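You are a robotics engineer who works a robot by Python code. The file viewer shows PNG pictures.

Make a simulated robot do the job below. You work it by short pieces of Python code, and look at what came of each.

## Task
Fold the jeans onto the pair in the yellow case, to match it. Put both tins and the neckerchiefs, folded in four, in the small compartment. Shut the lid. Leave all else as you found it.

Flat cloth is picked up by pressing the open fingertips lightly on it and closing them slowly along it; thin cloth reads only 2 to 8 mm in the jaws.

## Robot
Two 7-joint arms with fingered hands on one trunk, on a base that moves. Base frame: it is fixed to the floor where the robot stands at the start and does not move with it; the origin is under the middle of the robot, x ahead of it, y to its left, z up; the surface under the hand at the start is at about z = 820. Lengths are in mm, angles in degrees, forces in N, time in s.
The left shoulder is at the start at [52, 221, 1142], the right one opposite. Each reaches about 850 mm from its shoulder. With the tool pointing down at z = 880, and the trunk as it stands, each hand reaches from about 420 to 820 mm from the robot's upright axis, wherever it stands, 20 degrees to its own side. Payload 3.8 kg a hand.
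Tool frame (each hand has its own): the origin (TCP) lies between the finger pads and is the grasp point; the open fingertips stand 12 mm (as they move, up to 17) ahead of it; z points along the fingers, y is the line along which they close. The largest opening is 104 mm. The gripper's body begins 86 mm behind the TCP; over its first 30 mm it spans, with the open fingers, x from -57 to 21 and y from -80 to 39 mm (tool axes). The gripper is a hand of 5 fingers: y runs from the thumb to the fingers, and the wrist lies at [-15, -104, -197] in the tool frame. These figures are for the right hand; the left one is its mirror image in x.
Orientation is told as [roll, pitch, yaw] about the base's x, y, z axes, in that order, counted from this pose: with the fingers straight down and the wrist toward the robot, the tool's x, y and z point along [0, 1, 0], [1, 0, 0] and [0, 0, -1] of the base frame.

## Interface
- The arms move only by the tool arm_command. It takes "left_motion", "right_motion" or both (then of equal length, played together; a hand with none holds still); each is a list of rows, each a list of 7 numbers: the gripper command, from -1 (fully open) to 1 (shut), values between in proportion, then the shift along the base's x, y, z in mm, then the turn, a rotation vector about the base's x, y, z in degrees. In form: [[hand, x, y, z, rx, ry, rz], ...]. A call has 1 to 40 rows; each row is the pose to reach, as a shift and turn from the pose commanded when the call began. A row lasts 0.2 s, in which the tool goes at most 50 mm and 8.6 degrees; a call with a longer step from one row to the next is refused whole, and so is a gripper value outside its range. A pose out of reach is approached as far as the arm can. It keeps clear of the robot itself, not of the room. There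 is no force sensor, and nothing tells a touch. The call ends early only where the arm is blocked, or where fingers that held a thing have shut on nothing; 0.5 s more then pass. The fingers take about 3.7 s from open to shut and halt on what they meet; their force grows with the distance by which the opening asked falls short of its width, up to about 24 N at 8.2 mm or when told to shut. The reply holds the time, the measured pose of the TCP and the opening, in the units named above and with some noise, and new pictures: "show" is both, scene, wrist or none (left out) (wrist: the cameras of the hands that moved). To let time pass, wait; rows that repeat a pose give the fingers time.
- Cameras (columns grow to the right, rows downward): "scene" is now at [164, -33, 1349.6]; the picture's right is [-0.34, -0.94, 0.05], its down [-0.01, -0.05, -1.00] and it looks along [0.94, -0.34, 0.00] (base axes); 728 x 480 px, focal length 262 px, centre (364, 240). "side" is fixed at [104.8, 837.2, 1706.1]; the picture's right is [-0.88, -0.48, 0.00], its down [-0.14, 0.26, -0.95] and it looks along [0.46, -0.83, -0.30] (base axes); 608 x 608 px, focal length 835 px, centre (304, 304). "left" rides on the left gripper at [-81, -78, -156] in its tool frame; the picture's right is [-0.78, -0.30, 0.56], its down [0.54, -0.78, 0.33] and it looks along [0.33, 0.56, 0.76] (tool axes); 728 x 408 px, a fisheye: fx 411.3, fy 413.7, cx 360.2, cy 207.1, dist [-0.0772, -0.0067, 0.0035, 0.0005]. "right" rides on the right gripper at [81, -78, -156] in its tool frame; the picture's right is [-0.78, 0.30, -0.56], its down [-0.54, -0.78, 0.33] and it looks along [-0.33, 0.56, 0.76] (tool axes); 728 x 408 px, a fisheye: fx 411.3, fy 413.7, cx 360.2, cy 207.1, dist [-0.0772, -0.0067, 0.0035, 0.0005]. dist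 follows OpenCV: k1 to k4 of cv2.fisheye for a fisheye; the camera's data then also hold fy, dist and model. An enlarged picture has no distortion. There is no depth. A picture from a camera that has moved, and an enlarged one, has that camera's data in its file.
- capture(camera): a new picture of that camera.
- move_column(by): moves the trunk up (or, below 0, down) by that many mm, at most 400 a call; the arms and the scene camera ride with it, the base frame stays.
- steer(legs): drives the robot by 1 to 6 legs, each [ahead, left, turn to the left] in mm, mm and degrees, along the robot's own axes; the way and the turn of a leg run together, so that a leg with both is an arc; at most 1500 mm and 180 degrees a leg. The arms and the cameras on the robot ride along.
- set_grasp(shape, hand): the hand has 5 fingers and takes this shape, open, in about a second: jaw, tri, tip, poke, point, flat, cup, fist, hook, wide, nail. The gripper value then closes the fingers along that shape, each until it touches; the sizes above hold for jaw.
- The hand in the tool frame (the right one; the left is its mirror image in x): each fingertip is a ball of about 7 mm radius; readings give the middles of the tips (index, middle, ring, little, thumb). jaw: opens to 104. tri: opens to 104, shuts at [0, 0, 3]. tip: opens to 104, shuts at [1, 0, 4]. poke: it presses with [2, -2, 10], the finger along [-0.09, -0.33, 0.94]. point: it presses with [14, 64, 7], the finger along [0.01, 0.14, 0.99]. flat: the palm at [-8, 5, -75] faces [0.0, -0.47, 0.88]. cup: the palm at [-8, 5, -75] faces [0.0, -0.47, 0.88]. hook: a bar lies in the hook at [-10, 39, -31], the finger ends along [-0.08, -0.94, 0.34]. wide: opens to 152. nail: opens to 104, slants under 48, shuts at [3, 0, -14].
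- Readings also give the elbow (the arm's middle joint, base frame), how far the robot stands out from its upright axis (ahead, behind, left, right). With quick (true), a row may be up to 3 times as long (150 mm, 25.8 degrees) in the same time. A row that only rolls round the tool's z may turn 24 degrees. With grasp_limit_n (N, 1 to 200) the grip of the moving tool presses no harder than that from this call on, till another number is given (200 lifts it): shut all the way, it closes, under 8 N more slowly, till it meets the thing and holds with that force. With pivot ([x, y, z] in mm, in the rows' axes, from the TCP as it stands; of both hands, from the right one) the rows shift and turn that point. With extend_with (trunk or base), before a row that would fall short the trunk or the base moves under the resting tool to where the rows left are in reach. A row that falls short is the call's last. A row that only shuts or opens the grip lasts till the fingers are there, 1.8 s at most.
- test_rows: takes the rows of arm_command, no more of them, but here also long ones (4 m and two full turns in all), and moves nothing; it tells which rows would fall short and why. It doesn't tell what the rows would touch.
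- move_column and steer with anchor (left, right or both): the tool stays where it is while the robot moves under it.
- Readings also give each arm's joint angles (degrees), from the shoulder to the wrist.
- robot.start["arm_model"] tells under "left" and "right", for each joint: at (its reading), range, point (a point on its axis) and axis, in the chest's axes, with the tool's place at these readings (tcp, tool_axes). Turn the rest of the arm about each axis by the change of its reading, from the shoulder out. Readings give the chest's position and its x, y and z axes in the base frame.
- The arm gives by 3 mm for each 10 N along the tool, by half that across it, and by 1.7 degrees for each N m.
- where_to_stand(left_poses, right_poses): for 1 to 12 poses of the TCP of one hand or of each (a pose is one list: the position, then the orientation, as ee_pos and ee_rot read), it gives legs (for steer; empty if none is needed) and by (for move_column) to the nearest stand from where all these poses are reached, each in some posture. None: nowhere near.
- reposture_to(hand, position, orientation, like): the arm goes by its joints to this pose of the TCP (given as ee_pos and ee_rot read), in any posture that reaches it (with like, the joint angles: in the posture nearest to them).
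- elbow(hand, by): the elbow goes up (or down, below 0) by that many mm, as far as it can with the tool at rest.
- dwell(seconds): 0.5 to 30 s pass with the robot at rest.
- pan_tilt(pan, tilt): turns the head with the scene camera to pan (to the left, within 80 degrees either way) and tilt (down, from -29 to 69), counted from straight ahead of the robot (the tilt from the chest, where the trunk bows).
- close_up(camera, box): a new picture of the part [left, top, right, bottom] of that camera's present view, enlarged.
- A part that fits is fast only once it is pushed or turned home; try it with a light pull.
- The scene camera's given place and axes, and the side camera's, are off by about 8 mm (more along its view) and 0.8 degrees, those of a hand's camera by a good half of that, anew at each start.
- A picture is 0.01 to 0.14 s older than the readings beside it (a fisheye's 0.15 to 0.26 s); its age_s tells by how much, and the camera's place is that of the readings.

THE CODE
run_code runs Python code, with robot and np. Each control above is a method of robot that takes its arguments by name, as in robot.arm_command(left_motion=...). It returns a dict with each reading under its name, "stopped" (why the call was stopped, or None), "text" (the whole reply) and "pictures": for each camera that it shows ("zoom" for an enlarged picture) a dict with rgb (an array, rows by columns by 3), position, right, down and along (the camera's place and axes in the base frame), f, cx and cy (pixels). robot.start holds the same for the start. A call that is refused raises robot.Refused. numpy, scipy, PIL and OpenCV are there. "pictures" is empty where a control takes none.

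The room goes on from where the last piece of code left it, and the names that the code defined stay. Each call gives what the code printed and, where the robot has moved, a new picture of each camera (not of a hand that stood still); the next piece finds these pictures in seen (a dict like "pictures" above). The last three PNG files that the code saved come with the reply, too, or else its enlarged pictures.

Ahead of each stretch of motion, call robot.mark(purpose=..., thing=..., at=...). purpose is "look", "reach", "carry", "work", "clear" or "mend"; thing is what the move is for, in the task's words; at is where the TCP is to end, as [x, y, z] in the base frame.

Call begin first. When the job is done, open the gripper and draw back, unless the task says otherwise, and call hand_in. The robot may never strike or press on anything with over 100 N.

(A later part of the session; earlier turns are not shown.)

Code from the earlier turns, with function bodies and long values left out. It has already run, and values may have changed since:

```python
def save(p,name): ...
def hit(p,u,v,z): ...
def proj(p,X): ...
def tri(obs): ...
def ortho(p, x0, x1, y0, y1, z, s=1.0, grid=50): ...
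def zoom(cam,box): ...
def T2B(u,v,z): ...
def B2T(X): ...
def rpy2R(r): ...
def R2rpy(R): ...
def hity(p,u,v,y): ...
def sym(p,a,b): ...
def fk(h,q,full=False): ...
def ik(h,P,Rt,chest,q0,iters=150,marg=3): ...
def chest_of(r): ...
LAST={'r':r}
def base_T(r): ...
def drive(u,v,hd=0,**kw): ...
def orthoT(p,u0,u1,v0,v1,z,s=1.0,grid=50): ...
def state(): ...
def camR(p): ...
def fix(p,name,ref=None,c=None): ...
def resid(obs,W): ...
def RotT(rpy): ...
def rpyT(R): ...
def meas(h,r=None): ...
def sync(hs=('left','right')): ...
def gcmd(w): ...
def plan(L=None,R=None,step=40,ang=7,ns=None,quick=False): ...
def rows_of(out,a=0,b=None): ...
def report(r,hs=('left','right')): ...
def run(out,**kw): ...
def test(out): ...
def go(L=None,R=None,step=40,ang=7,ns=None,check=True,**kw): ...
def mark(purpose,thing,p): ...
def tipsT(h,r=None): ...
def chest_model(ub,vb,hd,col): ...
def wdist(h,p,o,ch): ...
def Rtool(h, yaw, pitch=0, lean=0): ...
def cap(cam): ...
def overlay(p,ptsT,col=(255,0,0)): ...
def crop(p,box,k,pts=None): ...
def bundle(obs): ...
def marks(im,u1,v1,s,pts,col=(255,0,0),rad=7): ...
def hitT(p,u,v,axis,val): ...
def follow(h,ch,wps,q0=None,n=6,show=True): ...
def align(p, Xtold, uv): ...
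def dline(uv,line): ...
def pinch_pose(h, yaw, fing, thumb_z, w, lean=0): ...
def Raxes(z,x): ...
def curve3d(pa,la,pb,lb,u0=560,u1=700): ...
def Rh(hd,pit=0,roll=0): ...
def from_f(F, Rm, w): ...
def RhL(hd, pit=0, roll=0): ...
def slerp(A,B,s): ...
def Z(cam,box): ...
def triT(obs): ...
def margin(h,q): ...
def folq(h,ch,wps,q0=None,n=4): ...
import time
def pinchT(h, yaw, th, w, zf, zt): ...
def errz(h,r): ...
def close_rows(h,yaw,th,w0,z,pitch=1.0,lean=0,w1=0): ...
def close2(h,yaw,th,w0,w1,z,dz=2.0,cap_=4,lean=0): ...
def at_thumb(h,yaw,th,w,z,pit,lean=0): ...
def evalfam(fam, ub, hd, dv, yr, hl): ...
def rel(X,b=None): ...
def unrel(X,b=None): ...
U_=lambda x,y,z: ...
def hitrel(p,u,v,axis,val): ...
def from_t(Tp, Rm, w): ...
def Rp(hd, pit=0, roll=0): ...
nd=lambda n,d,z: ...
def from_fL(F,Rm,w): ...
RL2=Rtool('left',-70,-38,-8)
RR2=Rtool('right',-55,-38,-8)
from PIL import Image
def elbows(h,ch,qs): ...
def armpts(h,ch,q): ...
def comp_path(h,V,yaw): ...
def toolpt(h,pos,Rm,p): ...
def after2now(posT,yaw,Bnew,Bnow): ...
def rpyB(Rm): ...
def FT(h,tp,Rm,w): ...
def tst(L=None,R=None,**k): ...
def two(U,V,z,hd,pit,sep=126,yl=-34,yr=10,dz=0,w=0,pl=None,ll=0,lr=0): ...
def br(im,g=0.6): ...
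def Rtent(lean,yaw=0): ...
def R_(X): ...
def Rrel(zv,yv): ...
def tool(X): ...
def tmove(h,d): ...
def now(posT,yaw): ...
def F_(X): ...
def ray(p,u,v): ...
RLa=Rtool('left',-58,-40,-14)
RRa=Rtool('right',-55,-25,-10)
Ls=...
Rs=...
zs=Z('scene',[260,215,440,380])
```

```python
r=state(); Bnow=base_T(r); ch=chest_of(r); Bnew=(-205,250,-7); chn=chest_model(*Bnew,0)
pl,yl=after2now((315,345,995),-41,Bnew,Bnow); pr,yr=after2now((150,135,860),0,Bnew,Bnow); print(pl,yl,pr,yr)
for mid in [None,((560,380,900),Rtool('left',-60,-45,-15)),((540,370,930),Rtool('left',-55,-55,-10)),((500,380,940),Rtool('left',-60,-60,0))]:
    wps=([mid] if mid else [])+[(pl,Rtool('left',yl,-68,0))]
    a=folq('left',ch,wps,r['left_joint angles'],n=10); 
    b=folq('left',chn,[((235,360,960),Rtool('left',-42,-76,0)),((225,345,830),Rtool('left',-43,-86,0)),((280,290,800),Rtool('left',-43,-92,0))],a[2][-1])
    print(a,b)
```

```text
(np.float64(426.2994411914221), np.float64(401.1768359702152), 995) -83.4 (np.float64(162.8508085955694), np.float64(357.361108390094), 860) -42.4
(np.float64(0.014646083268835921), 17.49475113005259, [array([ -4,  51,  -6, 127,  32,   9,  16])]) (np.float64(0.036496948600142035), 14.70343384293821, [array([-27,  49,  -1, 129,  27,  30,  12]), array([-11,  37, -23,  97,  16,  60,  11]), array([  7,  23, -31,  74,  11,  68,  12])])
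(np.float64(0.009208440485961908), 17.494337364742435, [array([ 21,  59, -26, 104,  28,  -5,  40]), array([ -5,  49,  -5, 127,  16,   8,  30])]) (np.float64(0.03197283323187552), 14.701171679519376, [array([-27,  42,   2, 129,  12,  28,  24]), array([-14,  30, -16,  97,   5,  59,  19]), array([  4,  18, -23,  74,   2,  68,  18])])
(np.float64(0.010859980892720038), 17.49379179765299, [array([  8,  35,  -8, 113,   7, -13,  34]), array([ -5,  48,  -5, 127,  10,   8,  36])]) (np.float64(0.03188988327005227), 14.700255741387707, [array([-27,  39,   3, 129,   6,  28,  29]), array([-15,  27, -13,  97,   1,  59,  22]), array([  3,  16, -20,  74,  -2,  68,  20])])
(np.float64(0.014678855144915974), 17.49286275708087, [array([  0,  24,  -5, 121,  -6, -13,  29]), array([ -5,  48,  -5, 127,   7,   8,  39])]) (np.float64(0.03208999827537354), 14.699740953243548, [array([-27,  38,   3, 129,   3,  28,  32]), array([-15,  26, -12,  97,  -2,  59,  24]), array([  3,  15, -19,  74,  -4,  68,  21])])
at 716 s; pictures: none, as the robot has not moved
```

```python
mark('clear','black neckerchief',(612,378,1000))
r=go(L=[((612,378,1000),Rtool('left',-72,-48,-6),50)],R=[(pr,Rtool('right',yr,-65,0),50)])
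mark('reach','black neckerchief',pl)
r=robot.reposture_to(hand='left',position=[float(x) for x in T2B(*pl)],orientation=[float(x) for x in rpyB(Rtool('left',yl,-68,0))],like=[72,83,-97,129,-88,-42,154])
LAST['r']=r; sync(); report(r)
zr0=Z('right',[90,130,390,400]); Image.fromarray(br(zr0['rgb'],0.65)).save('zr0.png')
r=drive(*Bnew); sync()
r=robot.pan_tilt(pan=0,tilt=36); LAST['r']=r; sync(); report(r); BS=base_T(r); print(BS)
zs=Z('scene',[285,255,415,345]); Image.fromarray(br(zs['rgb'],0.65)).save('zs.png')
zr=Z('right',[20,140,320,408]); Image.fromarray(br(zr['rgb'],0.65)).save('zr.png')
```

```text
test 5 rows: every row is in reach
t 717.9 rows 5
left T [ 610.9  377.5 1000.2] rpy [ -6.1 -47.9 -72. ] err [-1.1 -0.5  0.2] w 48.4 elbow [ 451.3  891.9 1108. ] q [ 76  75 -78  98  34   6  53]
right T [162.5 357.3 860.4] rpy [  0.5 -64.8 -42.9] err [-0.3 -0.1  0.4] w 49.0 elbow [-207.1  263.3  974. ] q [  53   46 -116  128  -75  -98  106]
left T [425.8 400.4 994.8] rpy [ -0.6 -67.8 -83. ] err [0. 0. 0.] w 48.7 elbow [ 436.8  922.8 1106.1] q [ 71  81 -94 126 -89 -40 157]
right T [162.3 357.4 860.3] rpy [  0.5 -64.8 -42.9] err [0. 0. 0.] w 49.0 elbow [-207.2  263.2  975. ] q [  53   46 -117  128  -75  -98  107]
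base T [-205.9  250.7   -6.4] stopped None
left T [316.  342.1 995.3] rpy [ -0.5 -67.8 -40.6] err [0. 0. 0.] w 48.7 elbow [ -28.5  735.9 1106.2] q [ 71  81 -94 126 -89 -40 157]
right T [150.5 132.6 860.3] rpy [  0.5 -64.8  -0.5] err [0. 0. 0.] w 49.0 elbow [ -58.5 -186.9  975. ] q [  53   46 -117  128  -75  -98  107]
[-205.9  251.    -6.5]
at 725 s; pictures: scene, right, left, side, zr0.png, zs.png, zr.png
```

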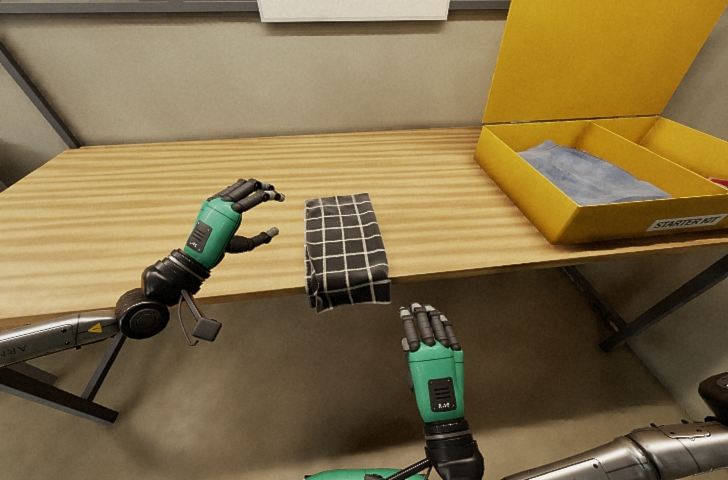

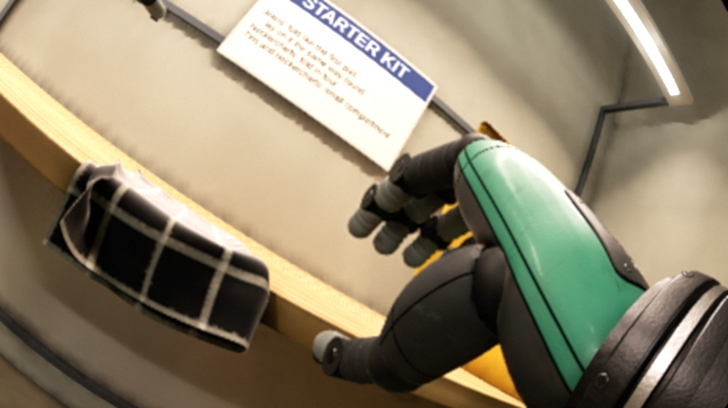

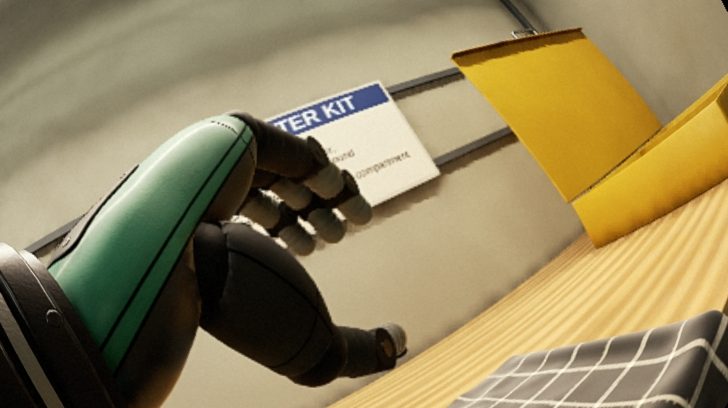

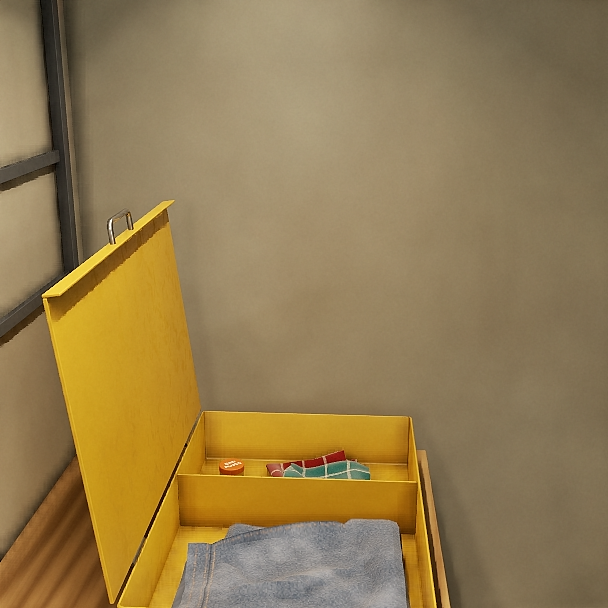

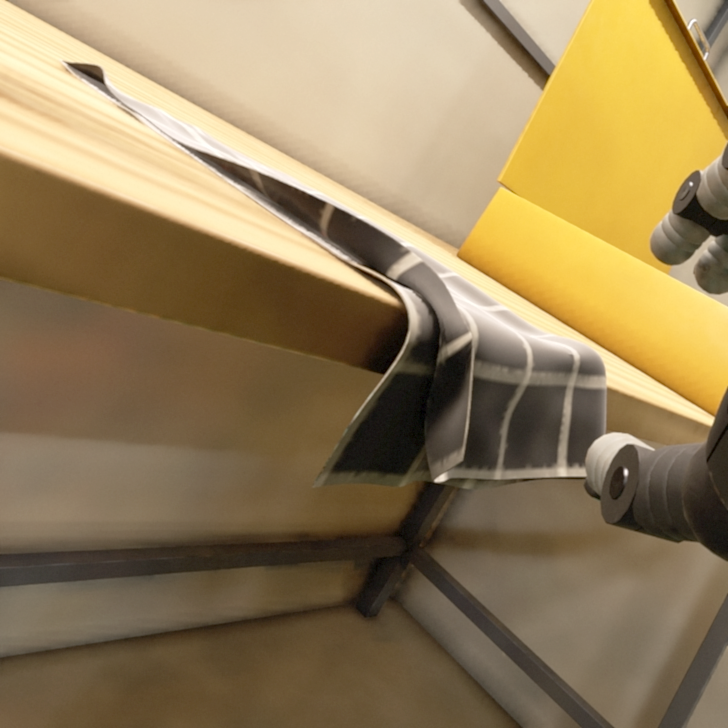

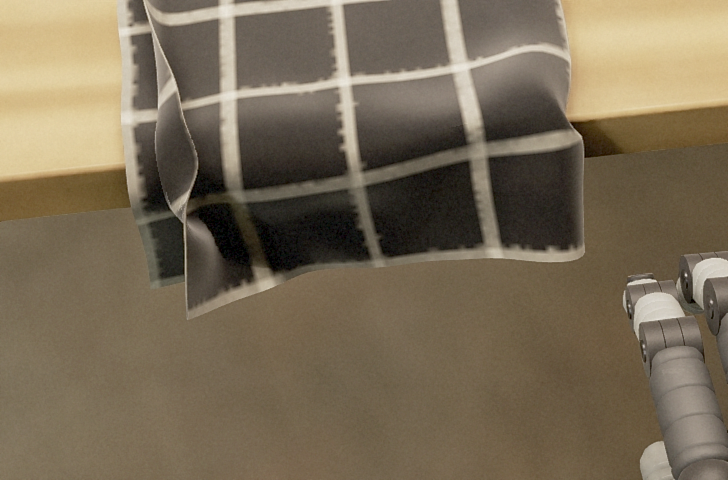

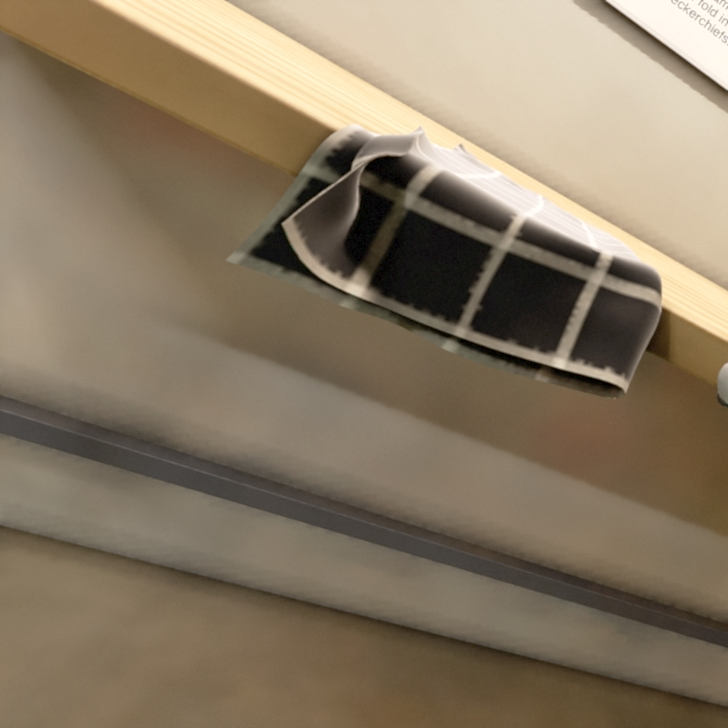

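```python
for n,a,b in [('lowcorner',(226,260),(151,287)),('topcorner',(282,224),(187,319)),('l3 end',(359,295),(267,282)),('l2 end',(462,336),(378,265)),('l1 end',(561,367),(494,256)),('crease',(627,392),(584,256)),('x l3',(410,200),(235,196)),('x l2',(503,242),(356,180)),('x l1',(596,277),(479,150)),('crease L1',(660,298),(581,136)),('low L1',(305,167),(135,220))]:
    print(n,triT([(zr,*a),(zs,*b)]))
for u,v in ((349,305),(450,349),(542,378)): print(hitT(zr,u,v,0,272))
for u,v in ((10,180),(640,115)): print(hitT(zs,u,v,2,820))
Image.fromarray(br(orthoT(Z('scene',[280,180,420,330]),200,680,60,400,824,1.8,50),0.7)).save('o.png')
```

```text
lowcorner (array([273.5, 311.2, 754.2]), array([1.3, 1.3]))
topcorner (array([236.2, 291.8, 787.6]), array([1., 1.]))
l3 end (array([261.2, 260.4, 767.4]), array([1.8, 1.8]))
l2 end (array([261.7, 214.2, 769.7]), array([1.3, 1.3]))
l1 end (array([254.4, 166.8, 778. ]), array([0.7, 0.7]))
crease (array([247. , 131.7, 782.6]), array([0.4, 0.4]))
x l3 (array([274.6, 269.1, 811.8]), array([1.6, 1.6]))
x l2 (array([273.3, 222. , 815.2]), array([0.3, 0.3]))
x l1 (array([277.3, 172.1, 821.4]), array([0.9, 0.9]))
crease L1 (array([274.3, 133.4, 828.4]), array([3.1, 3.1]))
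low L1 (array([274.4, 310.4, 803.3]), array([1.4, 1.4]))
[272.  261.2 758.4]
[272.  214.  758.7]
[272.  168.4 764. ]
[287.6 358.9 820. ]
[287.3 102.1 820. ]
at 725 s; pictures: o.png
```

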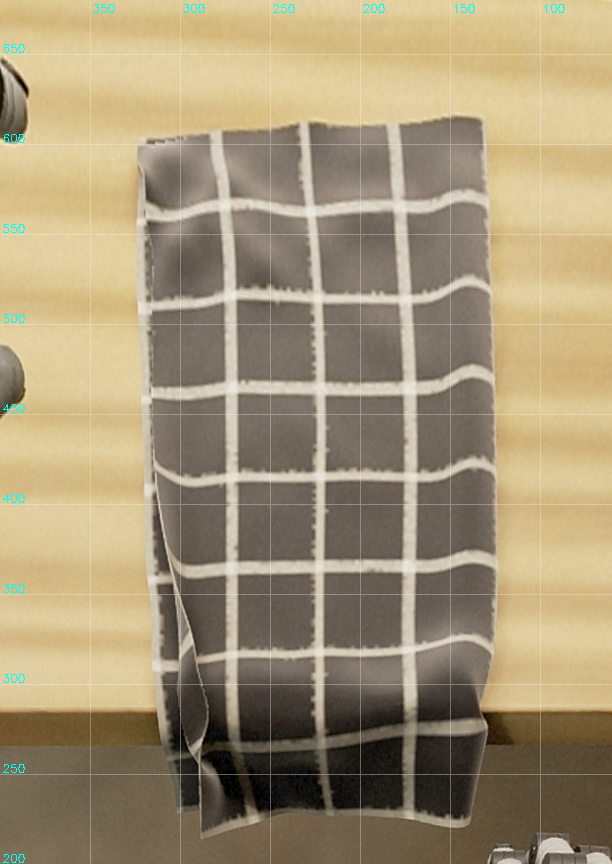

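```python
RLp=Rtool('left',-41,-90,0); RLq=Rtool('left',-41,-94,0); RRp=Rtool('right',7,-88,0); RRq=Rtool('right',7,-93,0)
Lq=[((245,358,960),Rtool('left',-41,-76,0),66),FT('left',(205,362,830),Rtool('left',-41,-84,0),86),FT('left',(232,345,738),RLp,104),FT('left',(268,318,731),RLq,104),FT('left',(298,291,732),RLq,104)]
Rq=[((172,140,850),Rtool('right',3,-68,0),66),FT('right',(198,150,778),Rtool('right',5,-74,0),86),FT('right',(228,155,742),Rtool('right',7,-82,0),104),FT('right',(262,158,739),Rtool('right',7,-88,0),104),FT('right',(293,161,740),RRq,104)]
Lq2=[FT('left',(296,287,743),RLq,93),FT('left',(263,283,763),RLp,70),FT('left',(250,281,792),RLp,50),FT('left',(249,280,806),RLp,40)]
Rq2=[FT('right',(291,161,750),RRq,93),FT('right',(272,160,768),RRp,70),FT('right',(257,159,793),RRp,50),FT('right',(253,158,804),Rtool('right',7,-86,0),40)]
o=plan(Lq+Lq2,Rq+Rq2,ns=[3,4,4,2,2,2,4,4,2])
if test(o):
    mark('reach','black neckerchief',Lq2[-1][0])
    r=run(o); print(tipsT('left'),tipsT('right'))
    zs=Z('scene',[270,240,430,370]); Image.fromarray(br(zs['rgb'],0.65)).save('zs.png')
    za=Z('right',[30,60,270,300]); Image.fromarray(br(za['rgb'],0.55)).save('za.png')
```

```text
test 27 rows: every row is in reach
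t 731.5 rows 27
left T [246.7 282.8 833.1] rpy [-107.9  -89.9   66.7] err [-0.1  1.  -0.6] w 38.4 elbow [ 35.1 635.7 969.8] q [  50   46 -105   91 -110  -87  156]
right T [252.1 157.5 831.8] rpy [  1.8 -86.3   5.2] err [-0.1 -0.4 -0. ] w 40.6 elbow [ -13.7 -126.1  952. ] q [  55   31 -113   92  -86  -97  129]
[[245.2 275.1 860.7]
 [256.9 287.7 859.7]
 [264.8 303.  859.8]
 [265.5 323.7 862.1]
 [248.9 280.2 805. ]] [[257.  163.8 858.2]
 [259.5 147.6 858.8]
 [257.7 130.8 858.8]
 [247.3 114.2 863. ]
 [252.6 157.2 804.4]]
at 732 s; pictures: scene, right, left, side, zs.png, za.png
```

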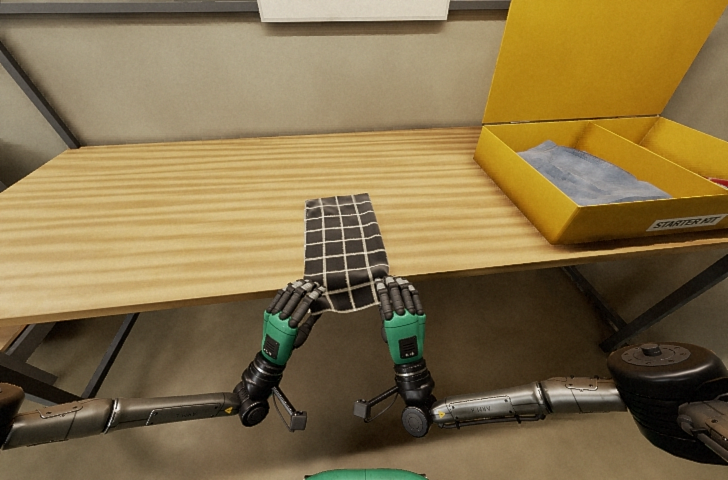

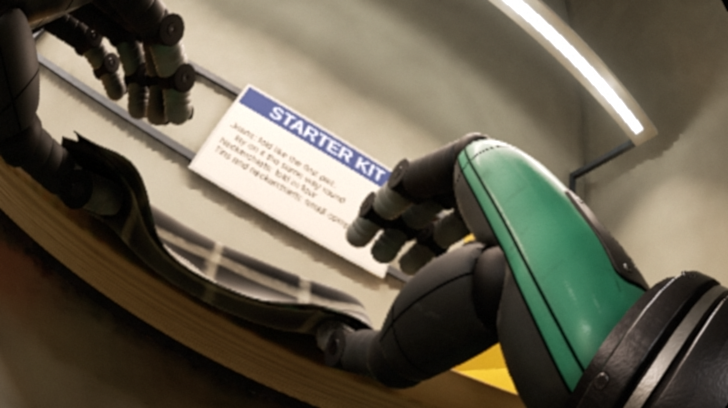

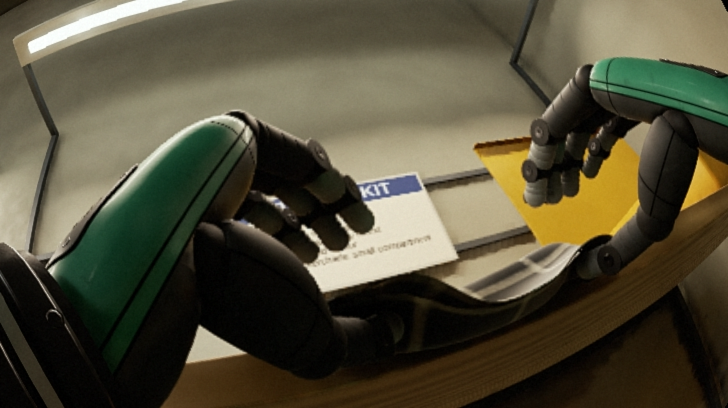

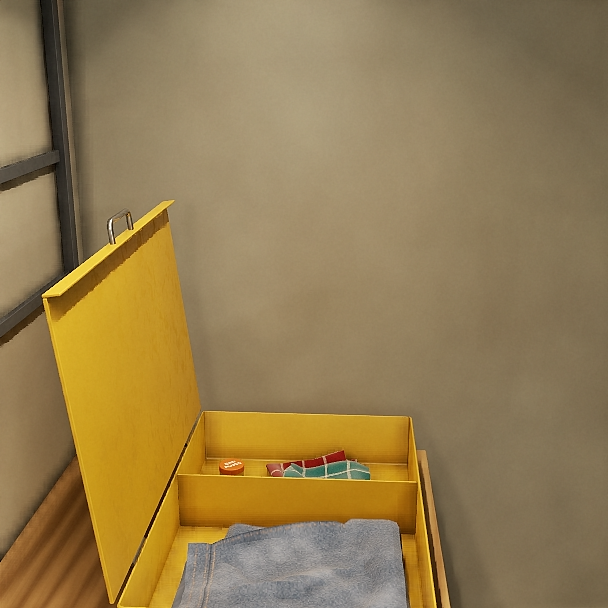

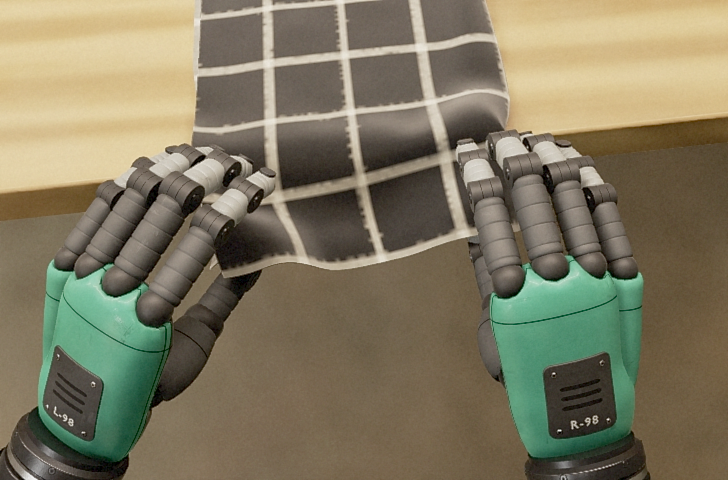

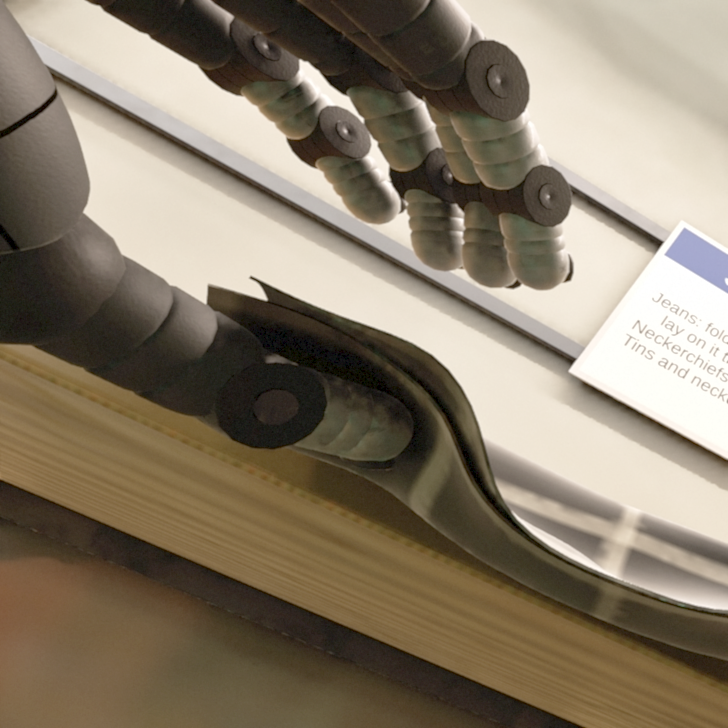

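```python
zl=Z('left',[480,150,700,340]); Image.fromarray(br(zl['rgb'],0.5)).save('zl.png')
for n,(u,v) in dict(hemLc=(223,277),hemL=(300,260),hemM=(383,262),hemR=(463,234),L1L=(280,198),L1R=(443,160),edgeL=(195,130),crease=(508,120)).items():
    print(n,hitT(zs,u,v,2,812),hitT(zs,u,v,2,824))
```

```text
hemLc [222.3 299.6 812. ] [215.1 297.8 824. ]
hemL [227.3 257.9 812. ] [220.  257.2 824. ]
hemM [220.3 213.  812. ] [213.1 213.4 824. ]
hemR [232.  166.8 812. ] [224.6 168.4 824. ]
L1L [269.1 267.7 812. ] [260.8 266.7 824. ]
L1R [283.7 170.4 812. ] [275.  171.9 824. ]
edgeL [325.6 318.2 812. ] [315.8 315.9 824. ]
crease [308.6 126.  812. ] [299.3 128.6 824. ]
at 732 s; pictures: zl.png
```

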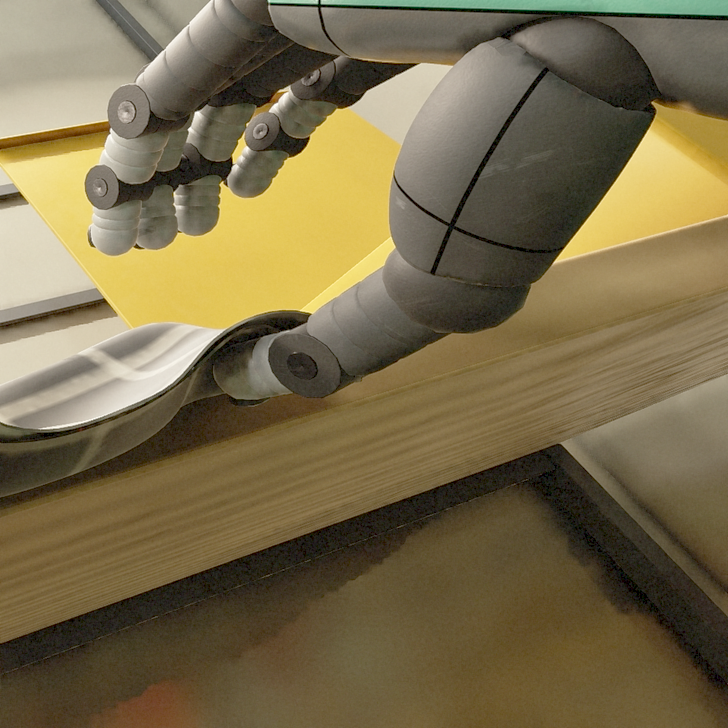

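```python
RR_=Rtool('right',7,-86,0)
r=go(L=[FT('left',(251,279,815),RLp,0)]*2,R=[FT('right',(255,158,815),RR_,0)]*2,ns=[8,2],grasp_limit_n=15)
print(r['left_fingertips'],r['right_fingertips'])
zs=Z('scene',[270,240,430,370]); Image.fromarray(br(zs['rgb'],0.65)).save('zs.png')
```

```text
test 10 rows: every row is in reach
t 735.0 rows 10
left T [249.2 281.8 822.3] rpy [-104.3  -89.9   63.1] err [ 0.3  0.9 -0.4] w 6.5 elbow [ 36.2 628.6 963.9] q [  49   45 -105   88 -110  -87  156]
right T [253.2 157.9 823.3] rpy [  2.  -86.3   5. ] err [0.4 0.2 0.4] w 7.1 elbow [ -13.7 -121.5  948.1] q [  54   30 -113   90  -86  -97  130]
[[-6.2, 10.3, 3.2], [11.5, 6.9, 3.4], [28.0, 5.6, 1.4], [41.6, 7.3, -11.3], [0.1, -3.0, 0.5]] [[5.7, 8.1, 3.2], [-10.0, 8.0, 1.8], [-27.2, 5.6, 0.6], [-42.9, 6.9, -12.5], [-0.1, -5.4, -0.4]]
at 735 s; pictures: scene, right, left, side, zs.png
```

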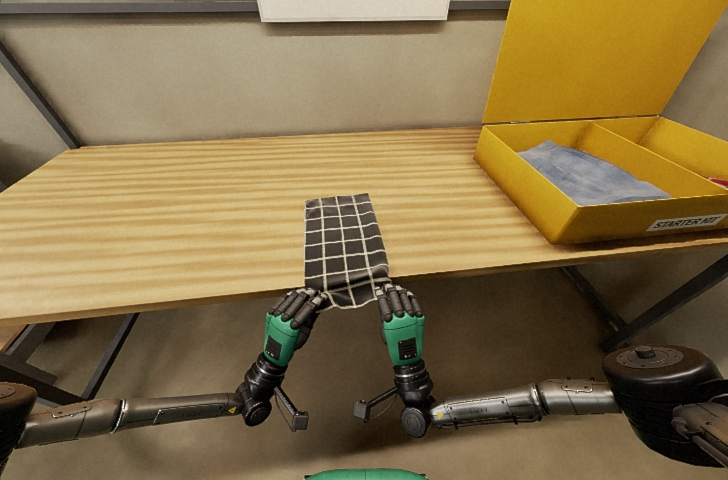

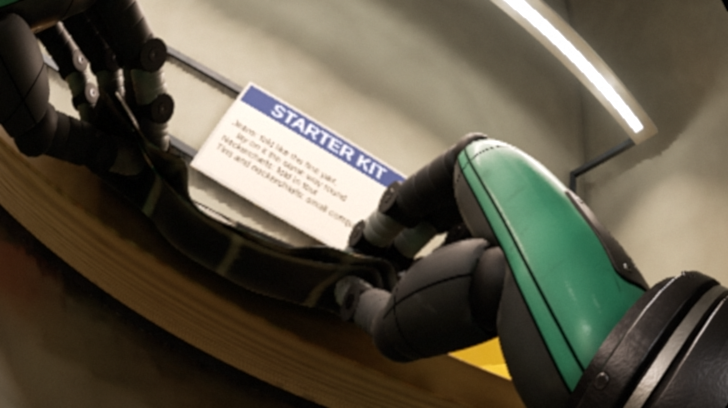

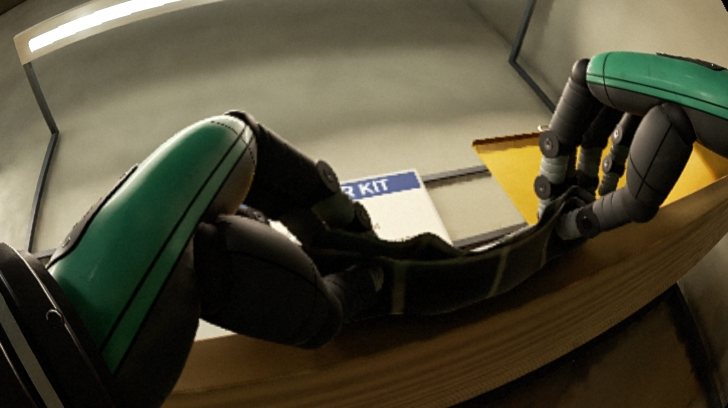

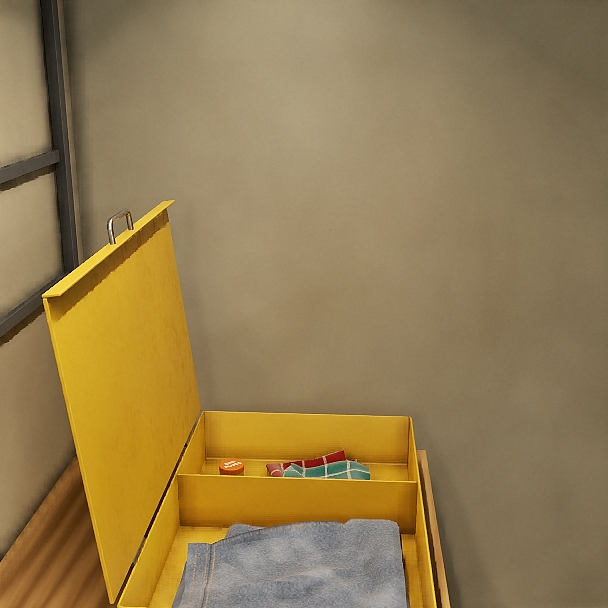

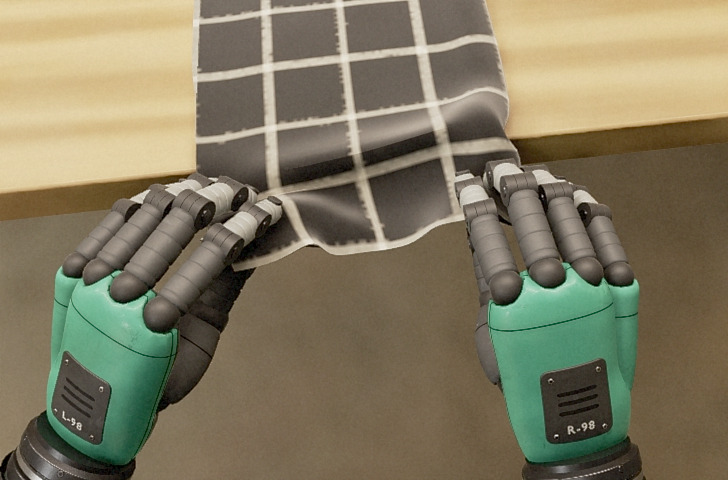

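```python
W=[two(295,218,890,0,-83,126,-40,7,-3),two(370,205,1010,0,-75,128,-37,9,-6),two(400,183,1170,4,-68,130,dz=-8),two(326,113,1348,18.5,-62,130,dz=-8)]
o=plan([w[0] for w in W],[w[1] for w in W],step=35,ang=6)
if test(o):
    mark('carry','black neckerchief',(430,-820,1348))
    r=run(o)
    r=robot.pan_tilt(pan=-10,tilt=24); LAST['r']=r
    zs=Z('scene',[230,0,480,330]); Image.fromarray(br(zs['rgb'],0.65)).save('zs.png')
```

```text
test 20 rows: every row is in reach
t 739.7 rows 20
left T [ 303.5  174.1 1344.6] rpy [  0.1 -61.9 -15.8] err [-1.8 -0.5  0.6] w 1.9 elbow [ 116.4  569.  1265.9] q [125  33 -78 119  26 -81  80]
right T [ 344.    52.  1354.2] rpy [  0.  -62.4  28.9] err [-2.6  0.6  2.2] w 2.5 elbow [-113.9 -234.9 1267. ] q [ 156   63 -121  110   54   -8   65]
at 742 s; pictures: scene, right, left, side, zs.png
```

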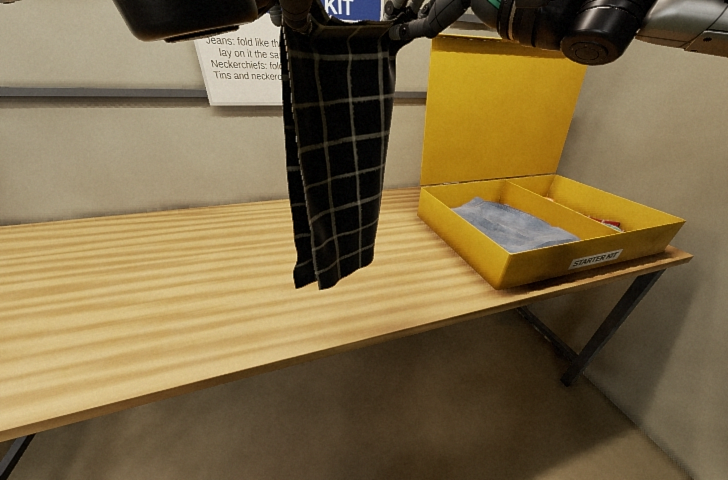

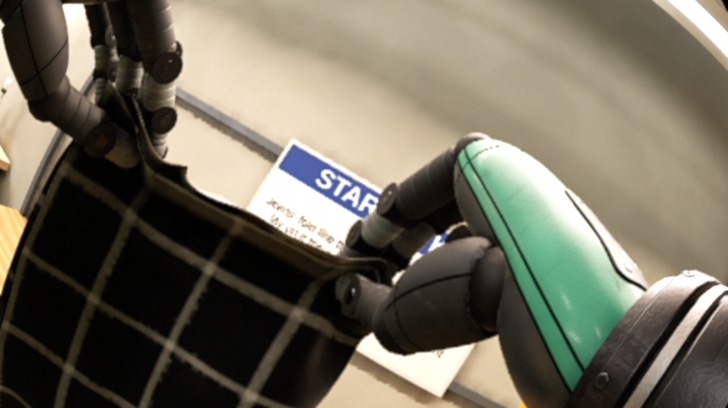

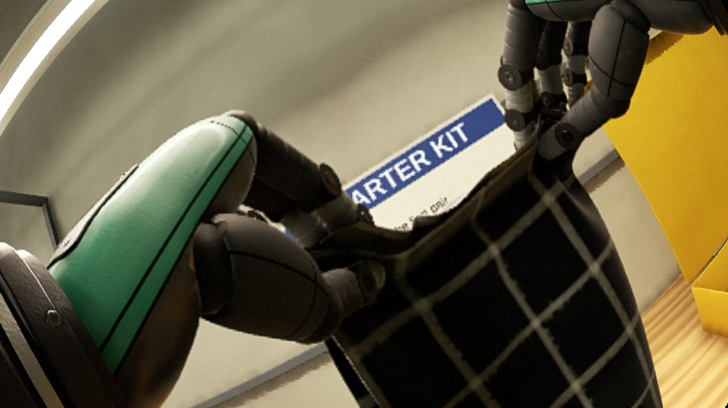

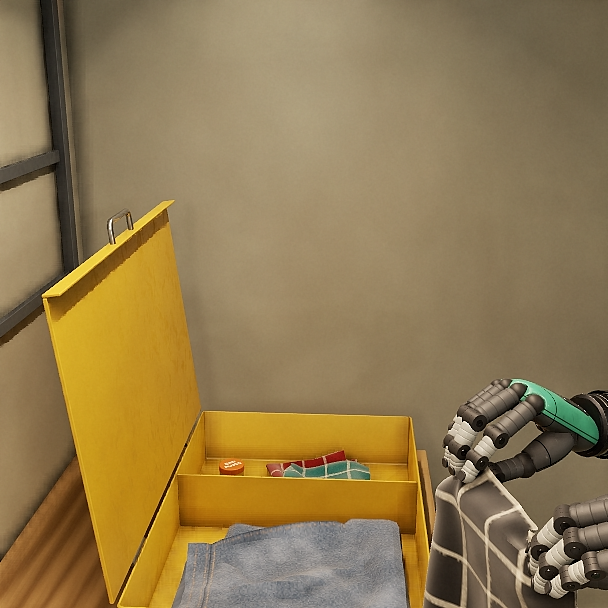

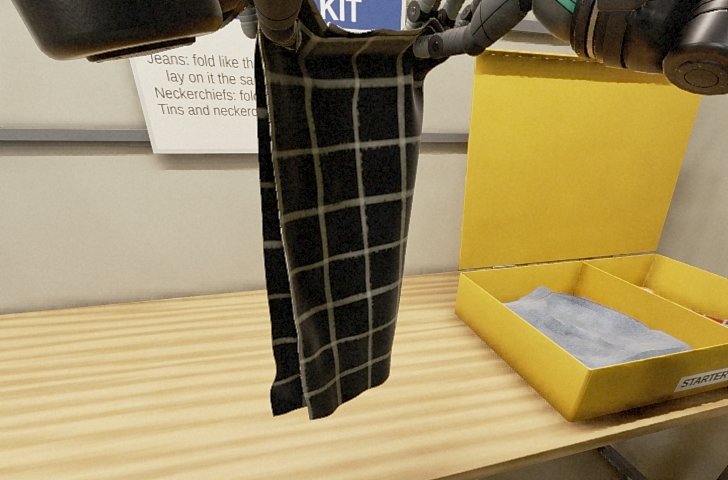

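```python
r=drive(-25,-510,-25); sync(); report(r); BS=base_T(r)
time.sleep(0.5)
zs=Z('scene',[250,200,440,370]); Image.fromarray(br(zs['rgb'],0.7)).save('zs.png')
zd=Z('side',[250,340,440,520]); Image.fromarray(br(zd['rgb'],0.7)).save('zd.png')
```

```text
base T [ -31.4 -521.2  -25.3] stopped None
left T [ 428.  -751.3 1343.2] rpy [  0.1 -61.8 -34.4] err [0. 0. 0.] w 1.9 elbow [ 375.1 -317.2 1266.1] q [125  33 -78 119  26 -81  80]
right T [ 427.2 -880.  1353.1] rpy [  0.1 -62.2  10.2] err [0. 0. 0.] w 2.5 elbow [  -99.9 -1004.8  1267.9] q [ 156   63 -121  110   54   -8   65]
at 749 s; pictures: scene, right, left, side, zs.png, zd.png
```

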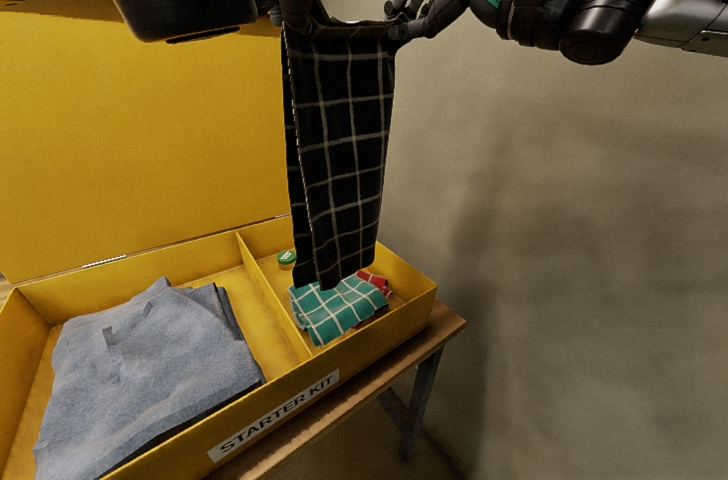

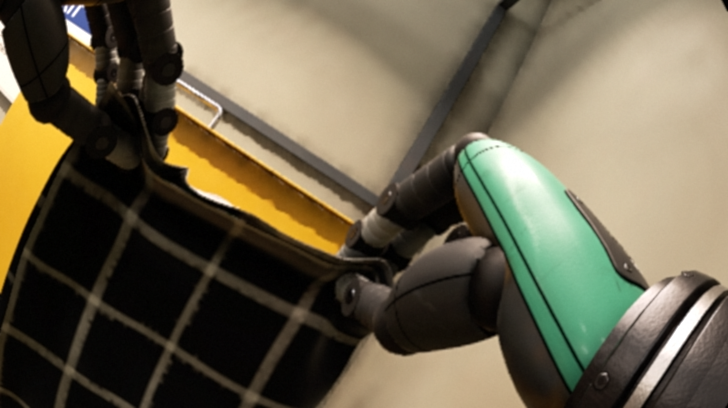

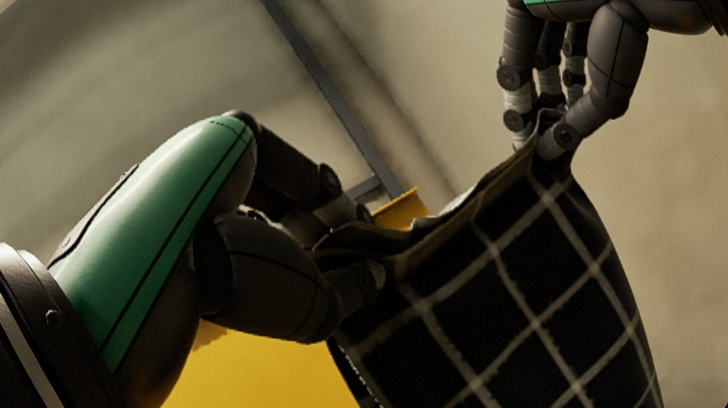

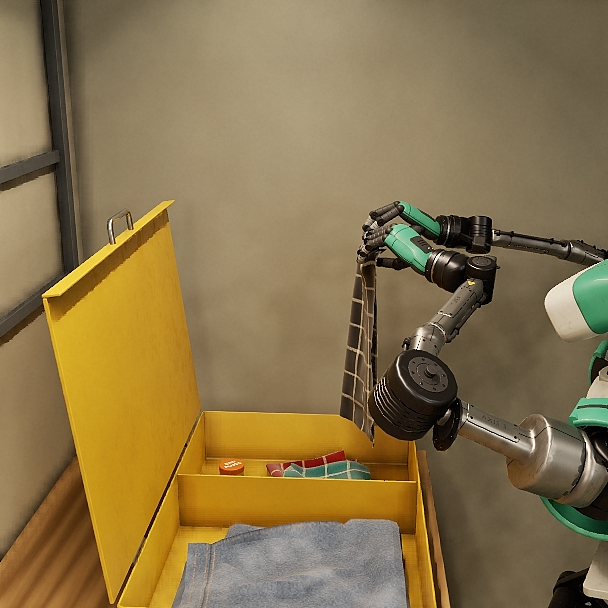

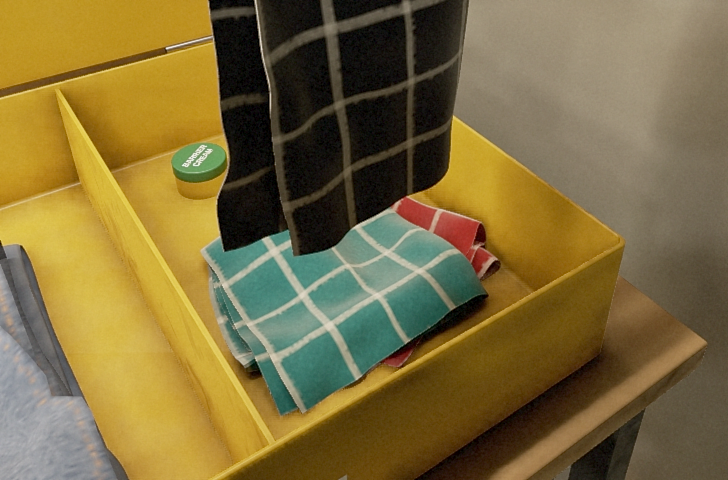

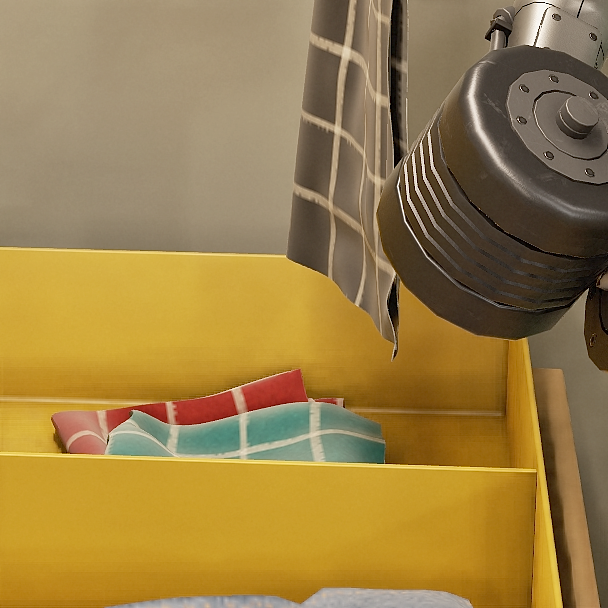

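```python
print(triT([(zs,224,251),(zd,394,357)]),triT([(zs,448,172),(zd,287,257)]))
for z_ in (975,985,995): print(z_,hitT(zs,224,251,2,z_),hitT(zs,295,255,2,z_),hitT(zs,355,228,2,z_),hitT(zs,412,193,2,z_),hitT(zs,448,172,2,z_))
for u,v in ((623,241),(273,443),(57,90)): print(hitT(zs,u,v,2,943))
print('green top',triT([(zs,419,268),(zd,317,432)]), hitT(zd,290,404,1,-895))
```

```text
(array([ 418.2, -698. , 1000.1]), array([2.5, 2.5])) (array([ 478.2, -911.9,  949. ]), array([12.6, 12.6]))
975 [ 448.6 -708.1  975. ] [ 420.1 -743.2  975. ] [ 420.7 -787.8  975. ] [ 429.6 -840.4  975. ] [ 434.9 -876.5  975. ]
985 [ 437.9 -704.7  985. ] [ 410.2 -738.8  985. ] [ 410.7 -782.   985. ] [ 419.5 -832.9  985. ] [ 424.6 -868.   985. ]
995 [ 427.1 -701.3  995. ] [ 400.4 -734.3  995. ] [ 400.8 -776.1  995. ] [ 409.3 -825.5  995. ] [ 414.2 -859.4  995. ]
[ 332.1 -957.6  943. ]
[ 331.2 -681.   943. ]
[ 774.2 -679.1  943. ]
green top (array([ 463.4, -874.3,  854.8]), array([2., 2.])) [ 480.7 -895.   862. ]
at 749 s; pictures: none, as the robot has not moved
```

```python
Vc=-828
W=[two(430,Vc,1285,0,-59,130,dz=-8),two(436,Vc,1228,0,-55,130,dz=-8),two(490,Vc,1198,0,-53,130,dz=-6),two(572,Vc,1156,0,-50,130,dz=-5),two(628,Vc,1090,0,-45,130,dz=-4),two(660,Vc,1030,0,-42,130,dz=-4),two(664,Vc,1012,0,-40,130,dz=-4)]
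W2=[two(604,Vc,984,0,-38),two(551,Vc,951,0,-35),two(506,Vc,918,0,-33),two(480,Vc,904,0,-28)]
ok=tst([w[0] for w in W+W2],[w[1] for w in W+W2],step=30,ang=6)
if ok:
    mark('carry','black neckerchief',(664,Vc,1012))
    r=go([w[0] for w in W],[w[1] for w in W],step=20,ang=6)
    zs=Z('scene',[260,200,450,370]); Image.fromarray(br(zs['rgb'],0.7)).save('zs.png')
    zd=Z('side',[220,350,430,520]); Image.fromarray(br(zd['rgb'],0.7)).save('zd.png')
    Image.fromarray(br(orthoT(zs,330,720,-980,-660,858,2,50),0.7)).save('o.png')
```

```text
test 28 rows: every row is in reach
test 26 rows: every row is in reach
t 755.0 rows 26
left T [ 663.6 -762.9 1009.9] rpy [ -0.3 -40.1 -33.8] err [-0.4  0.1 -0.1] w 1.9 elbow [ 403.5 -322.7 1138.1] q [ 98  35 -98  87  11 -43  88]
right T [ 664.6 -891.1 1013.1] rpy [ -0.  -39.9  10.2] err [ 0.6  1.9 -0.9] w 2.5 elbow [ 142.6 -929.2 1173.1] q [ 108   20 -119   53   38    8   73]
at 755 s; pictures: scene, right, left, side, zs.png, zd.png, o.png
```

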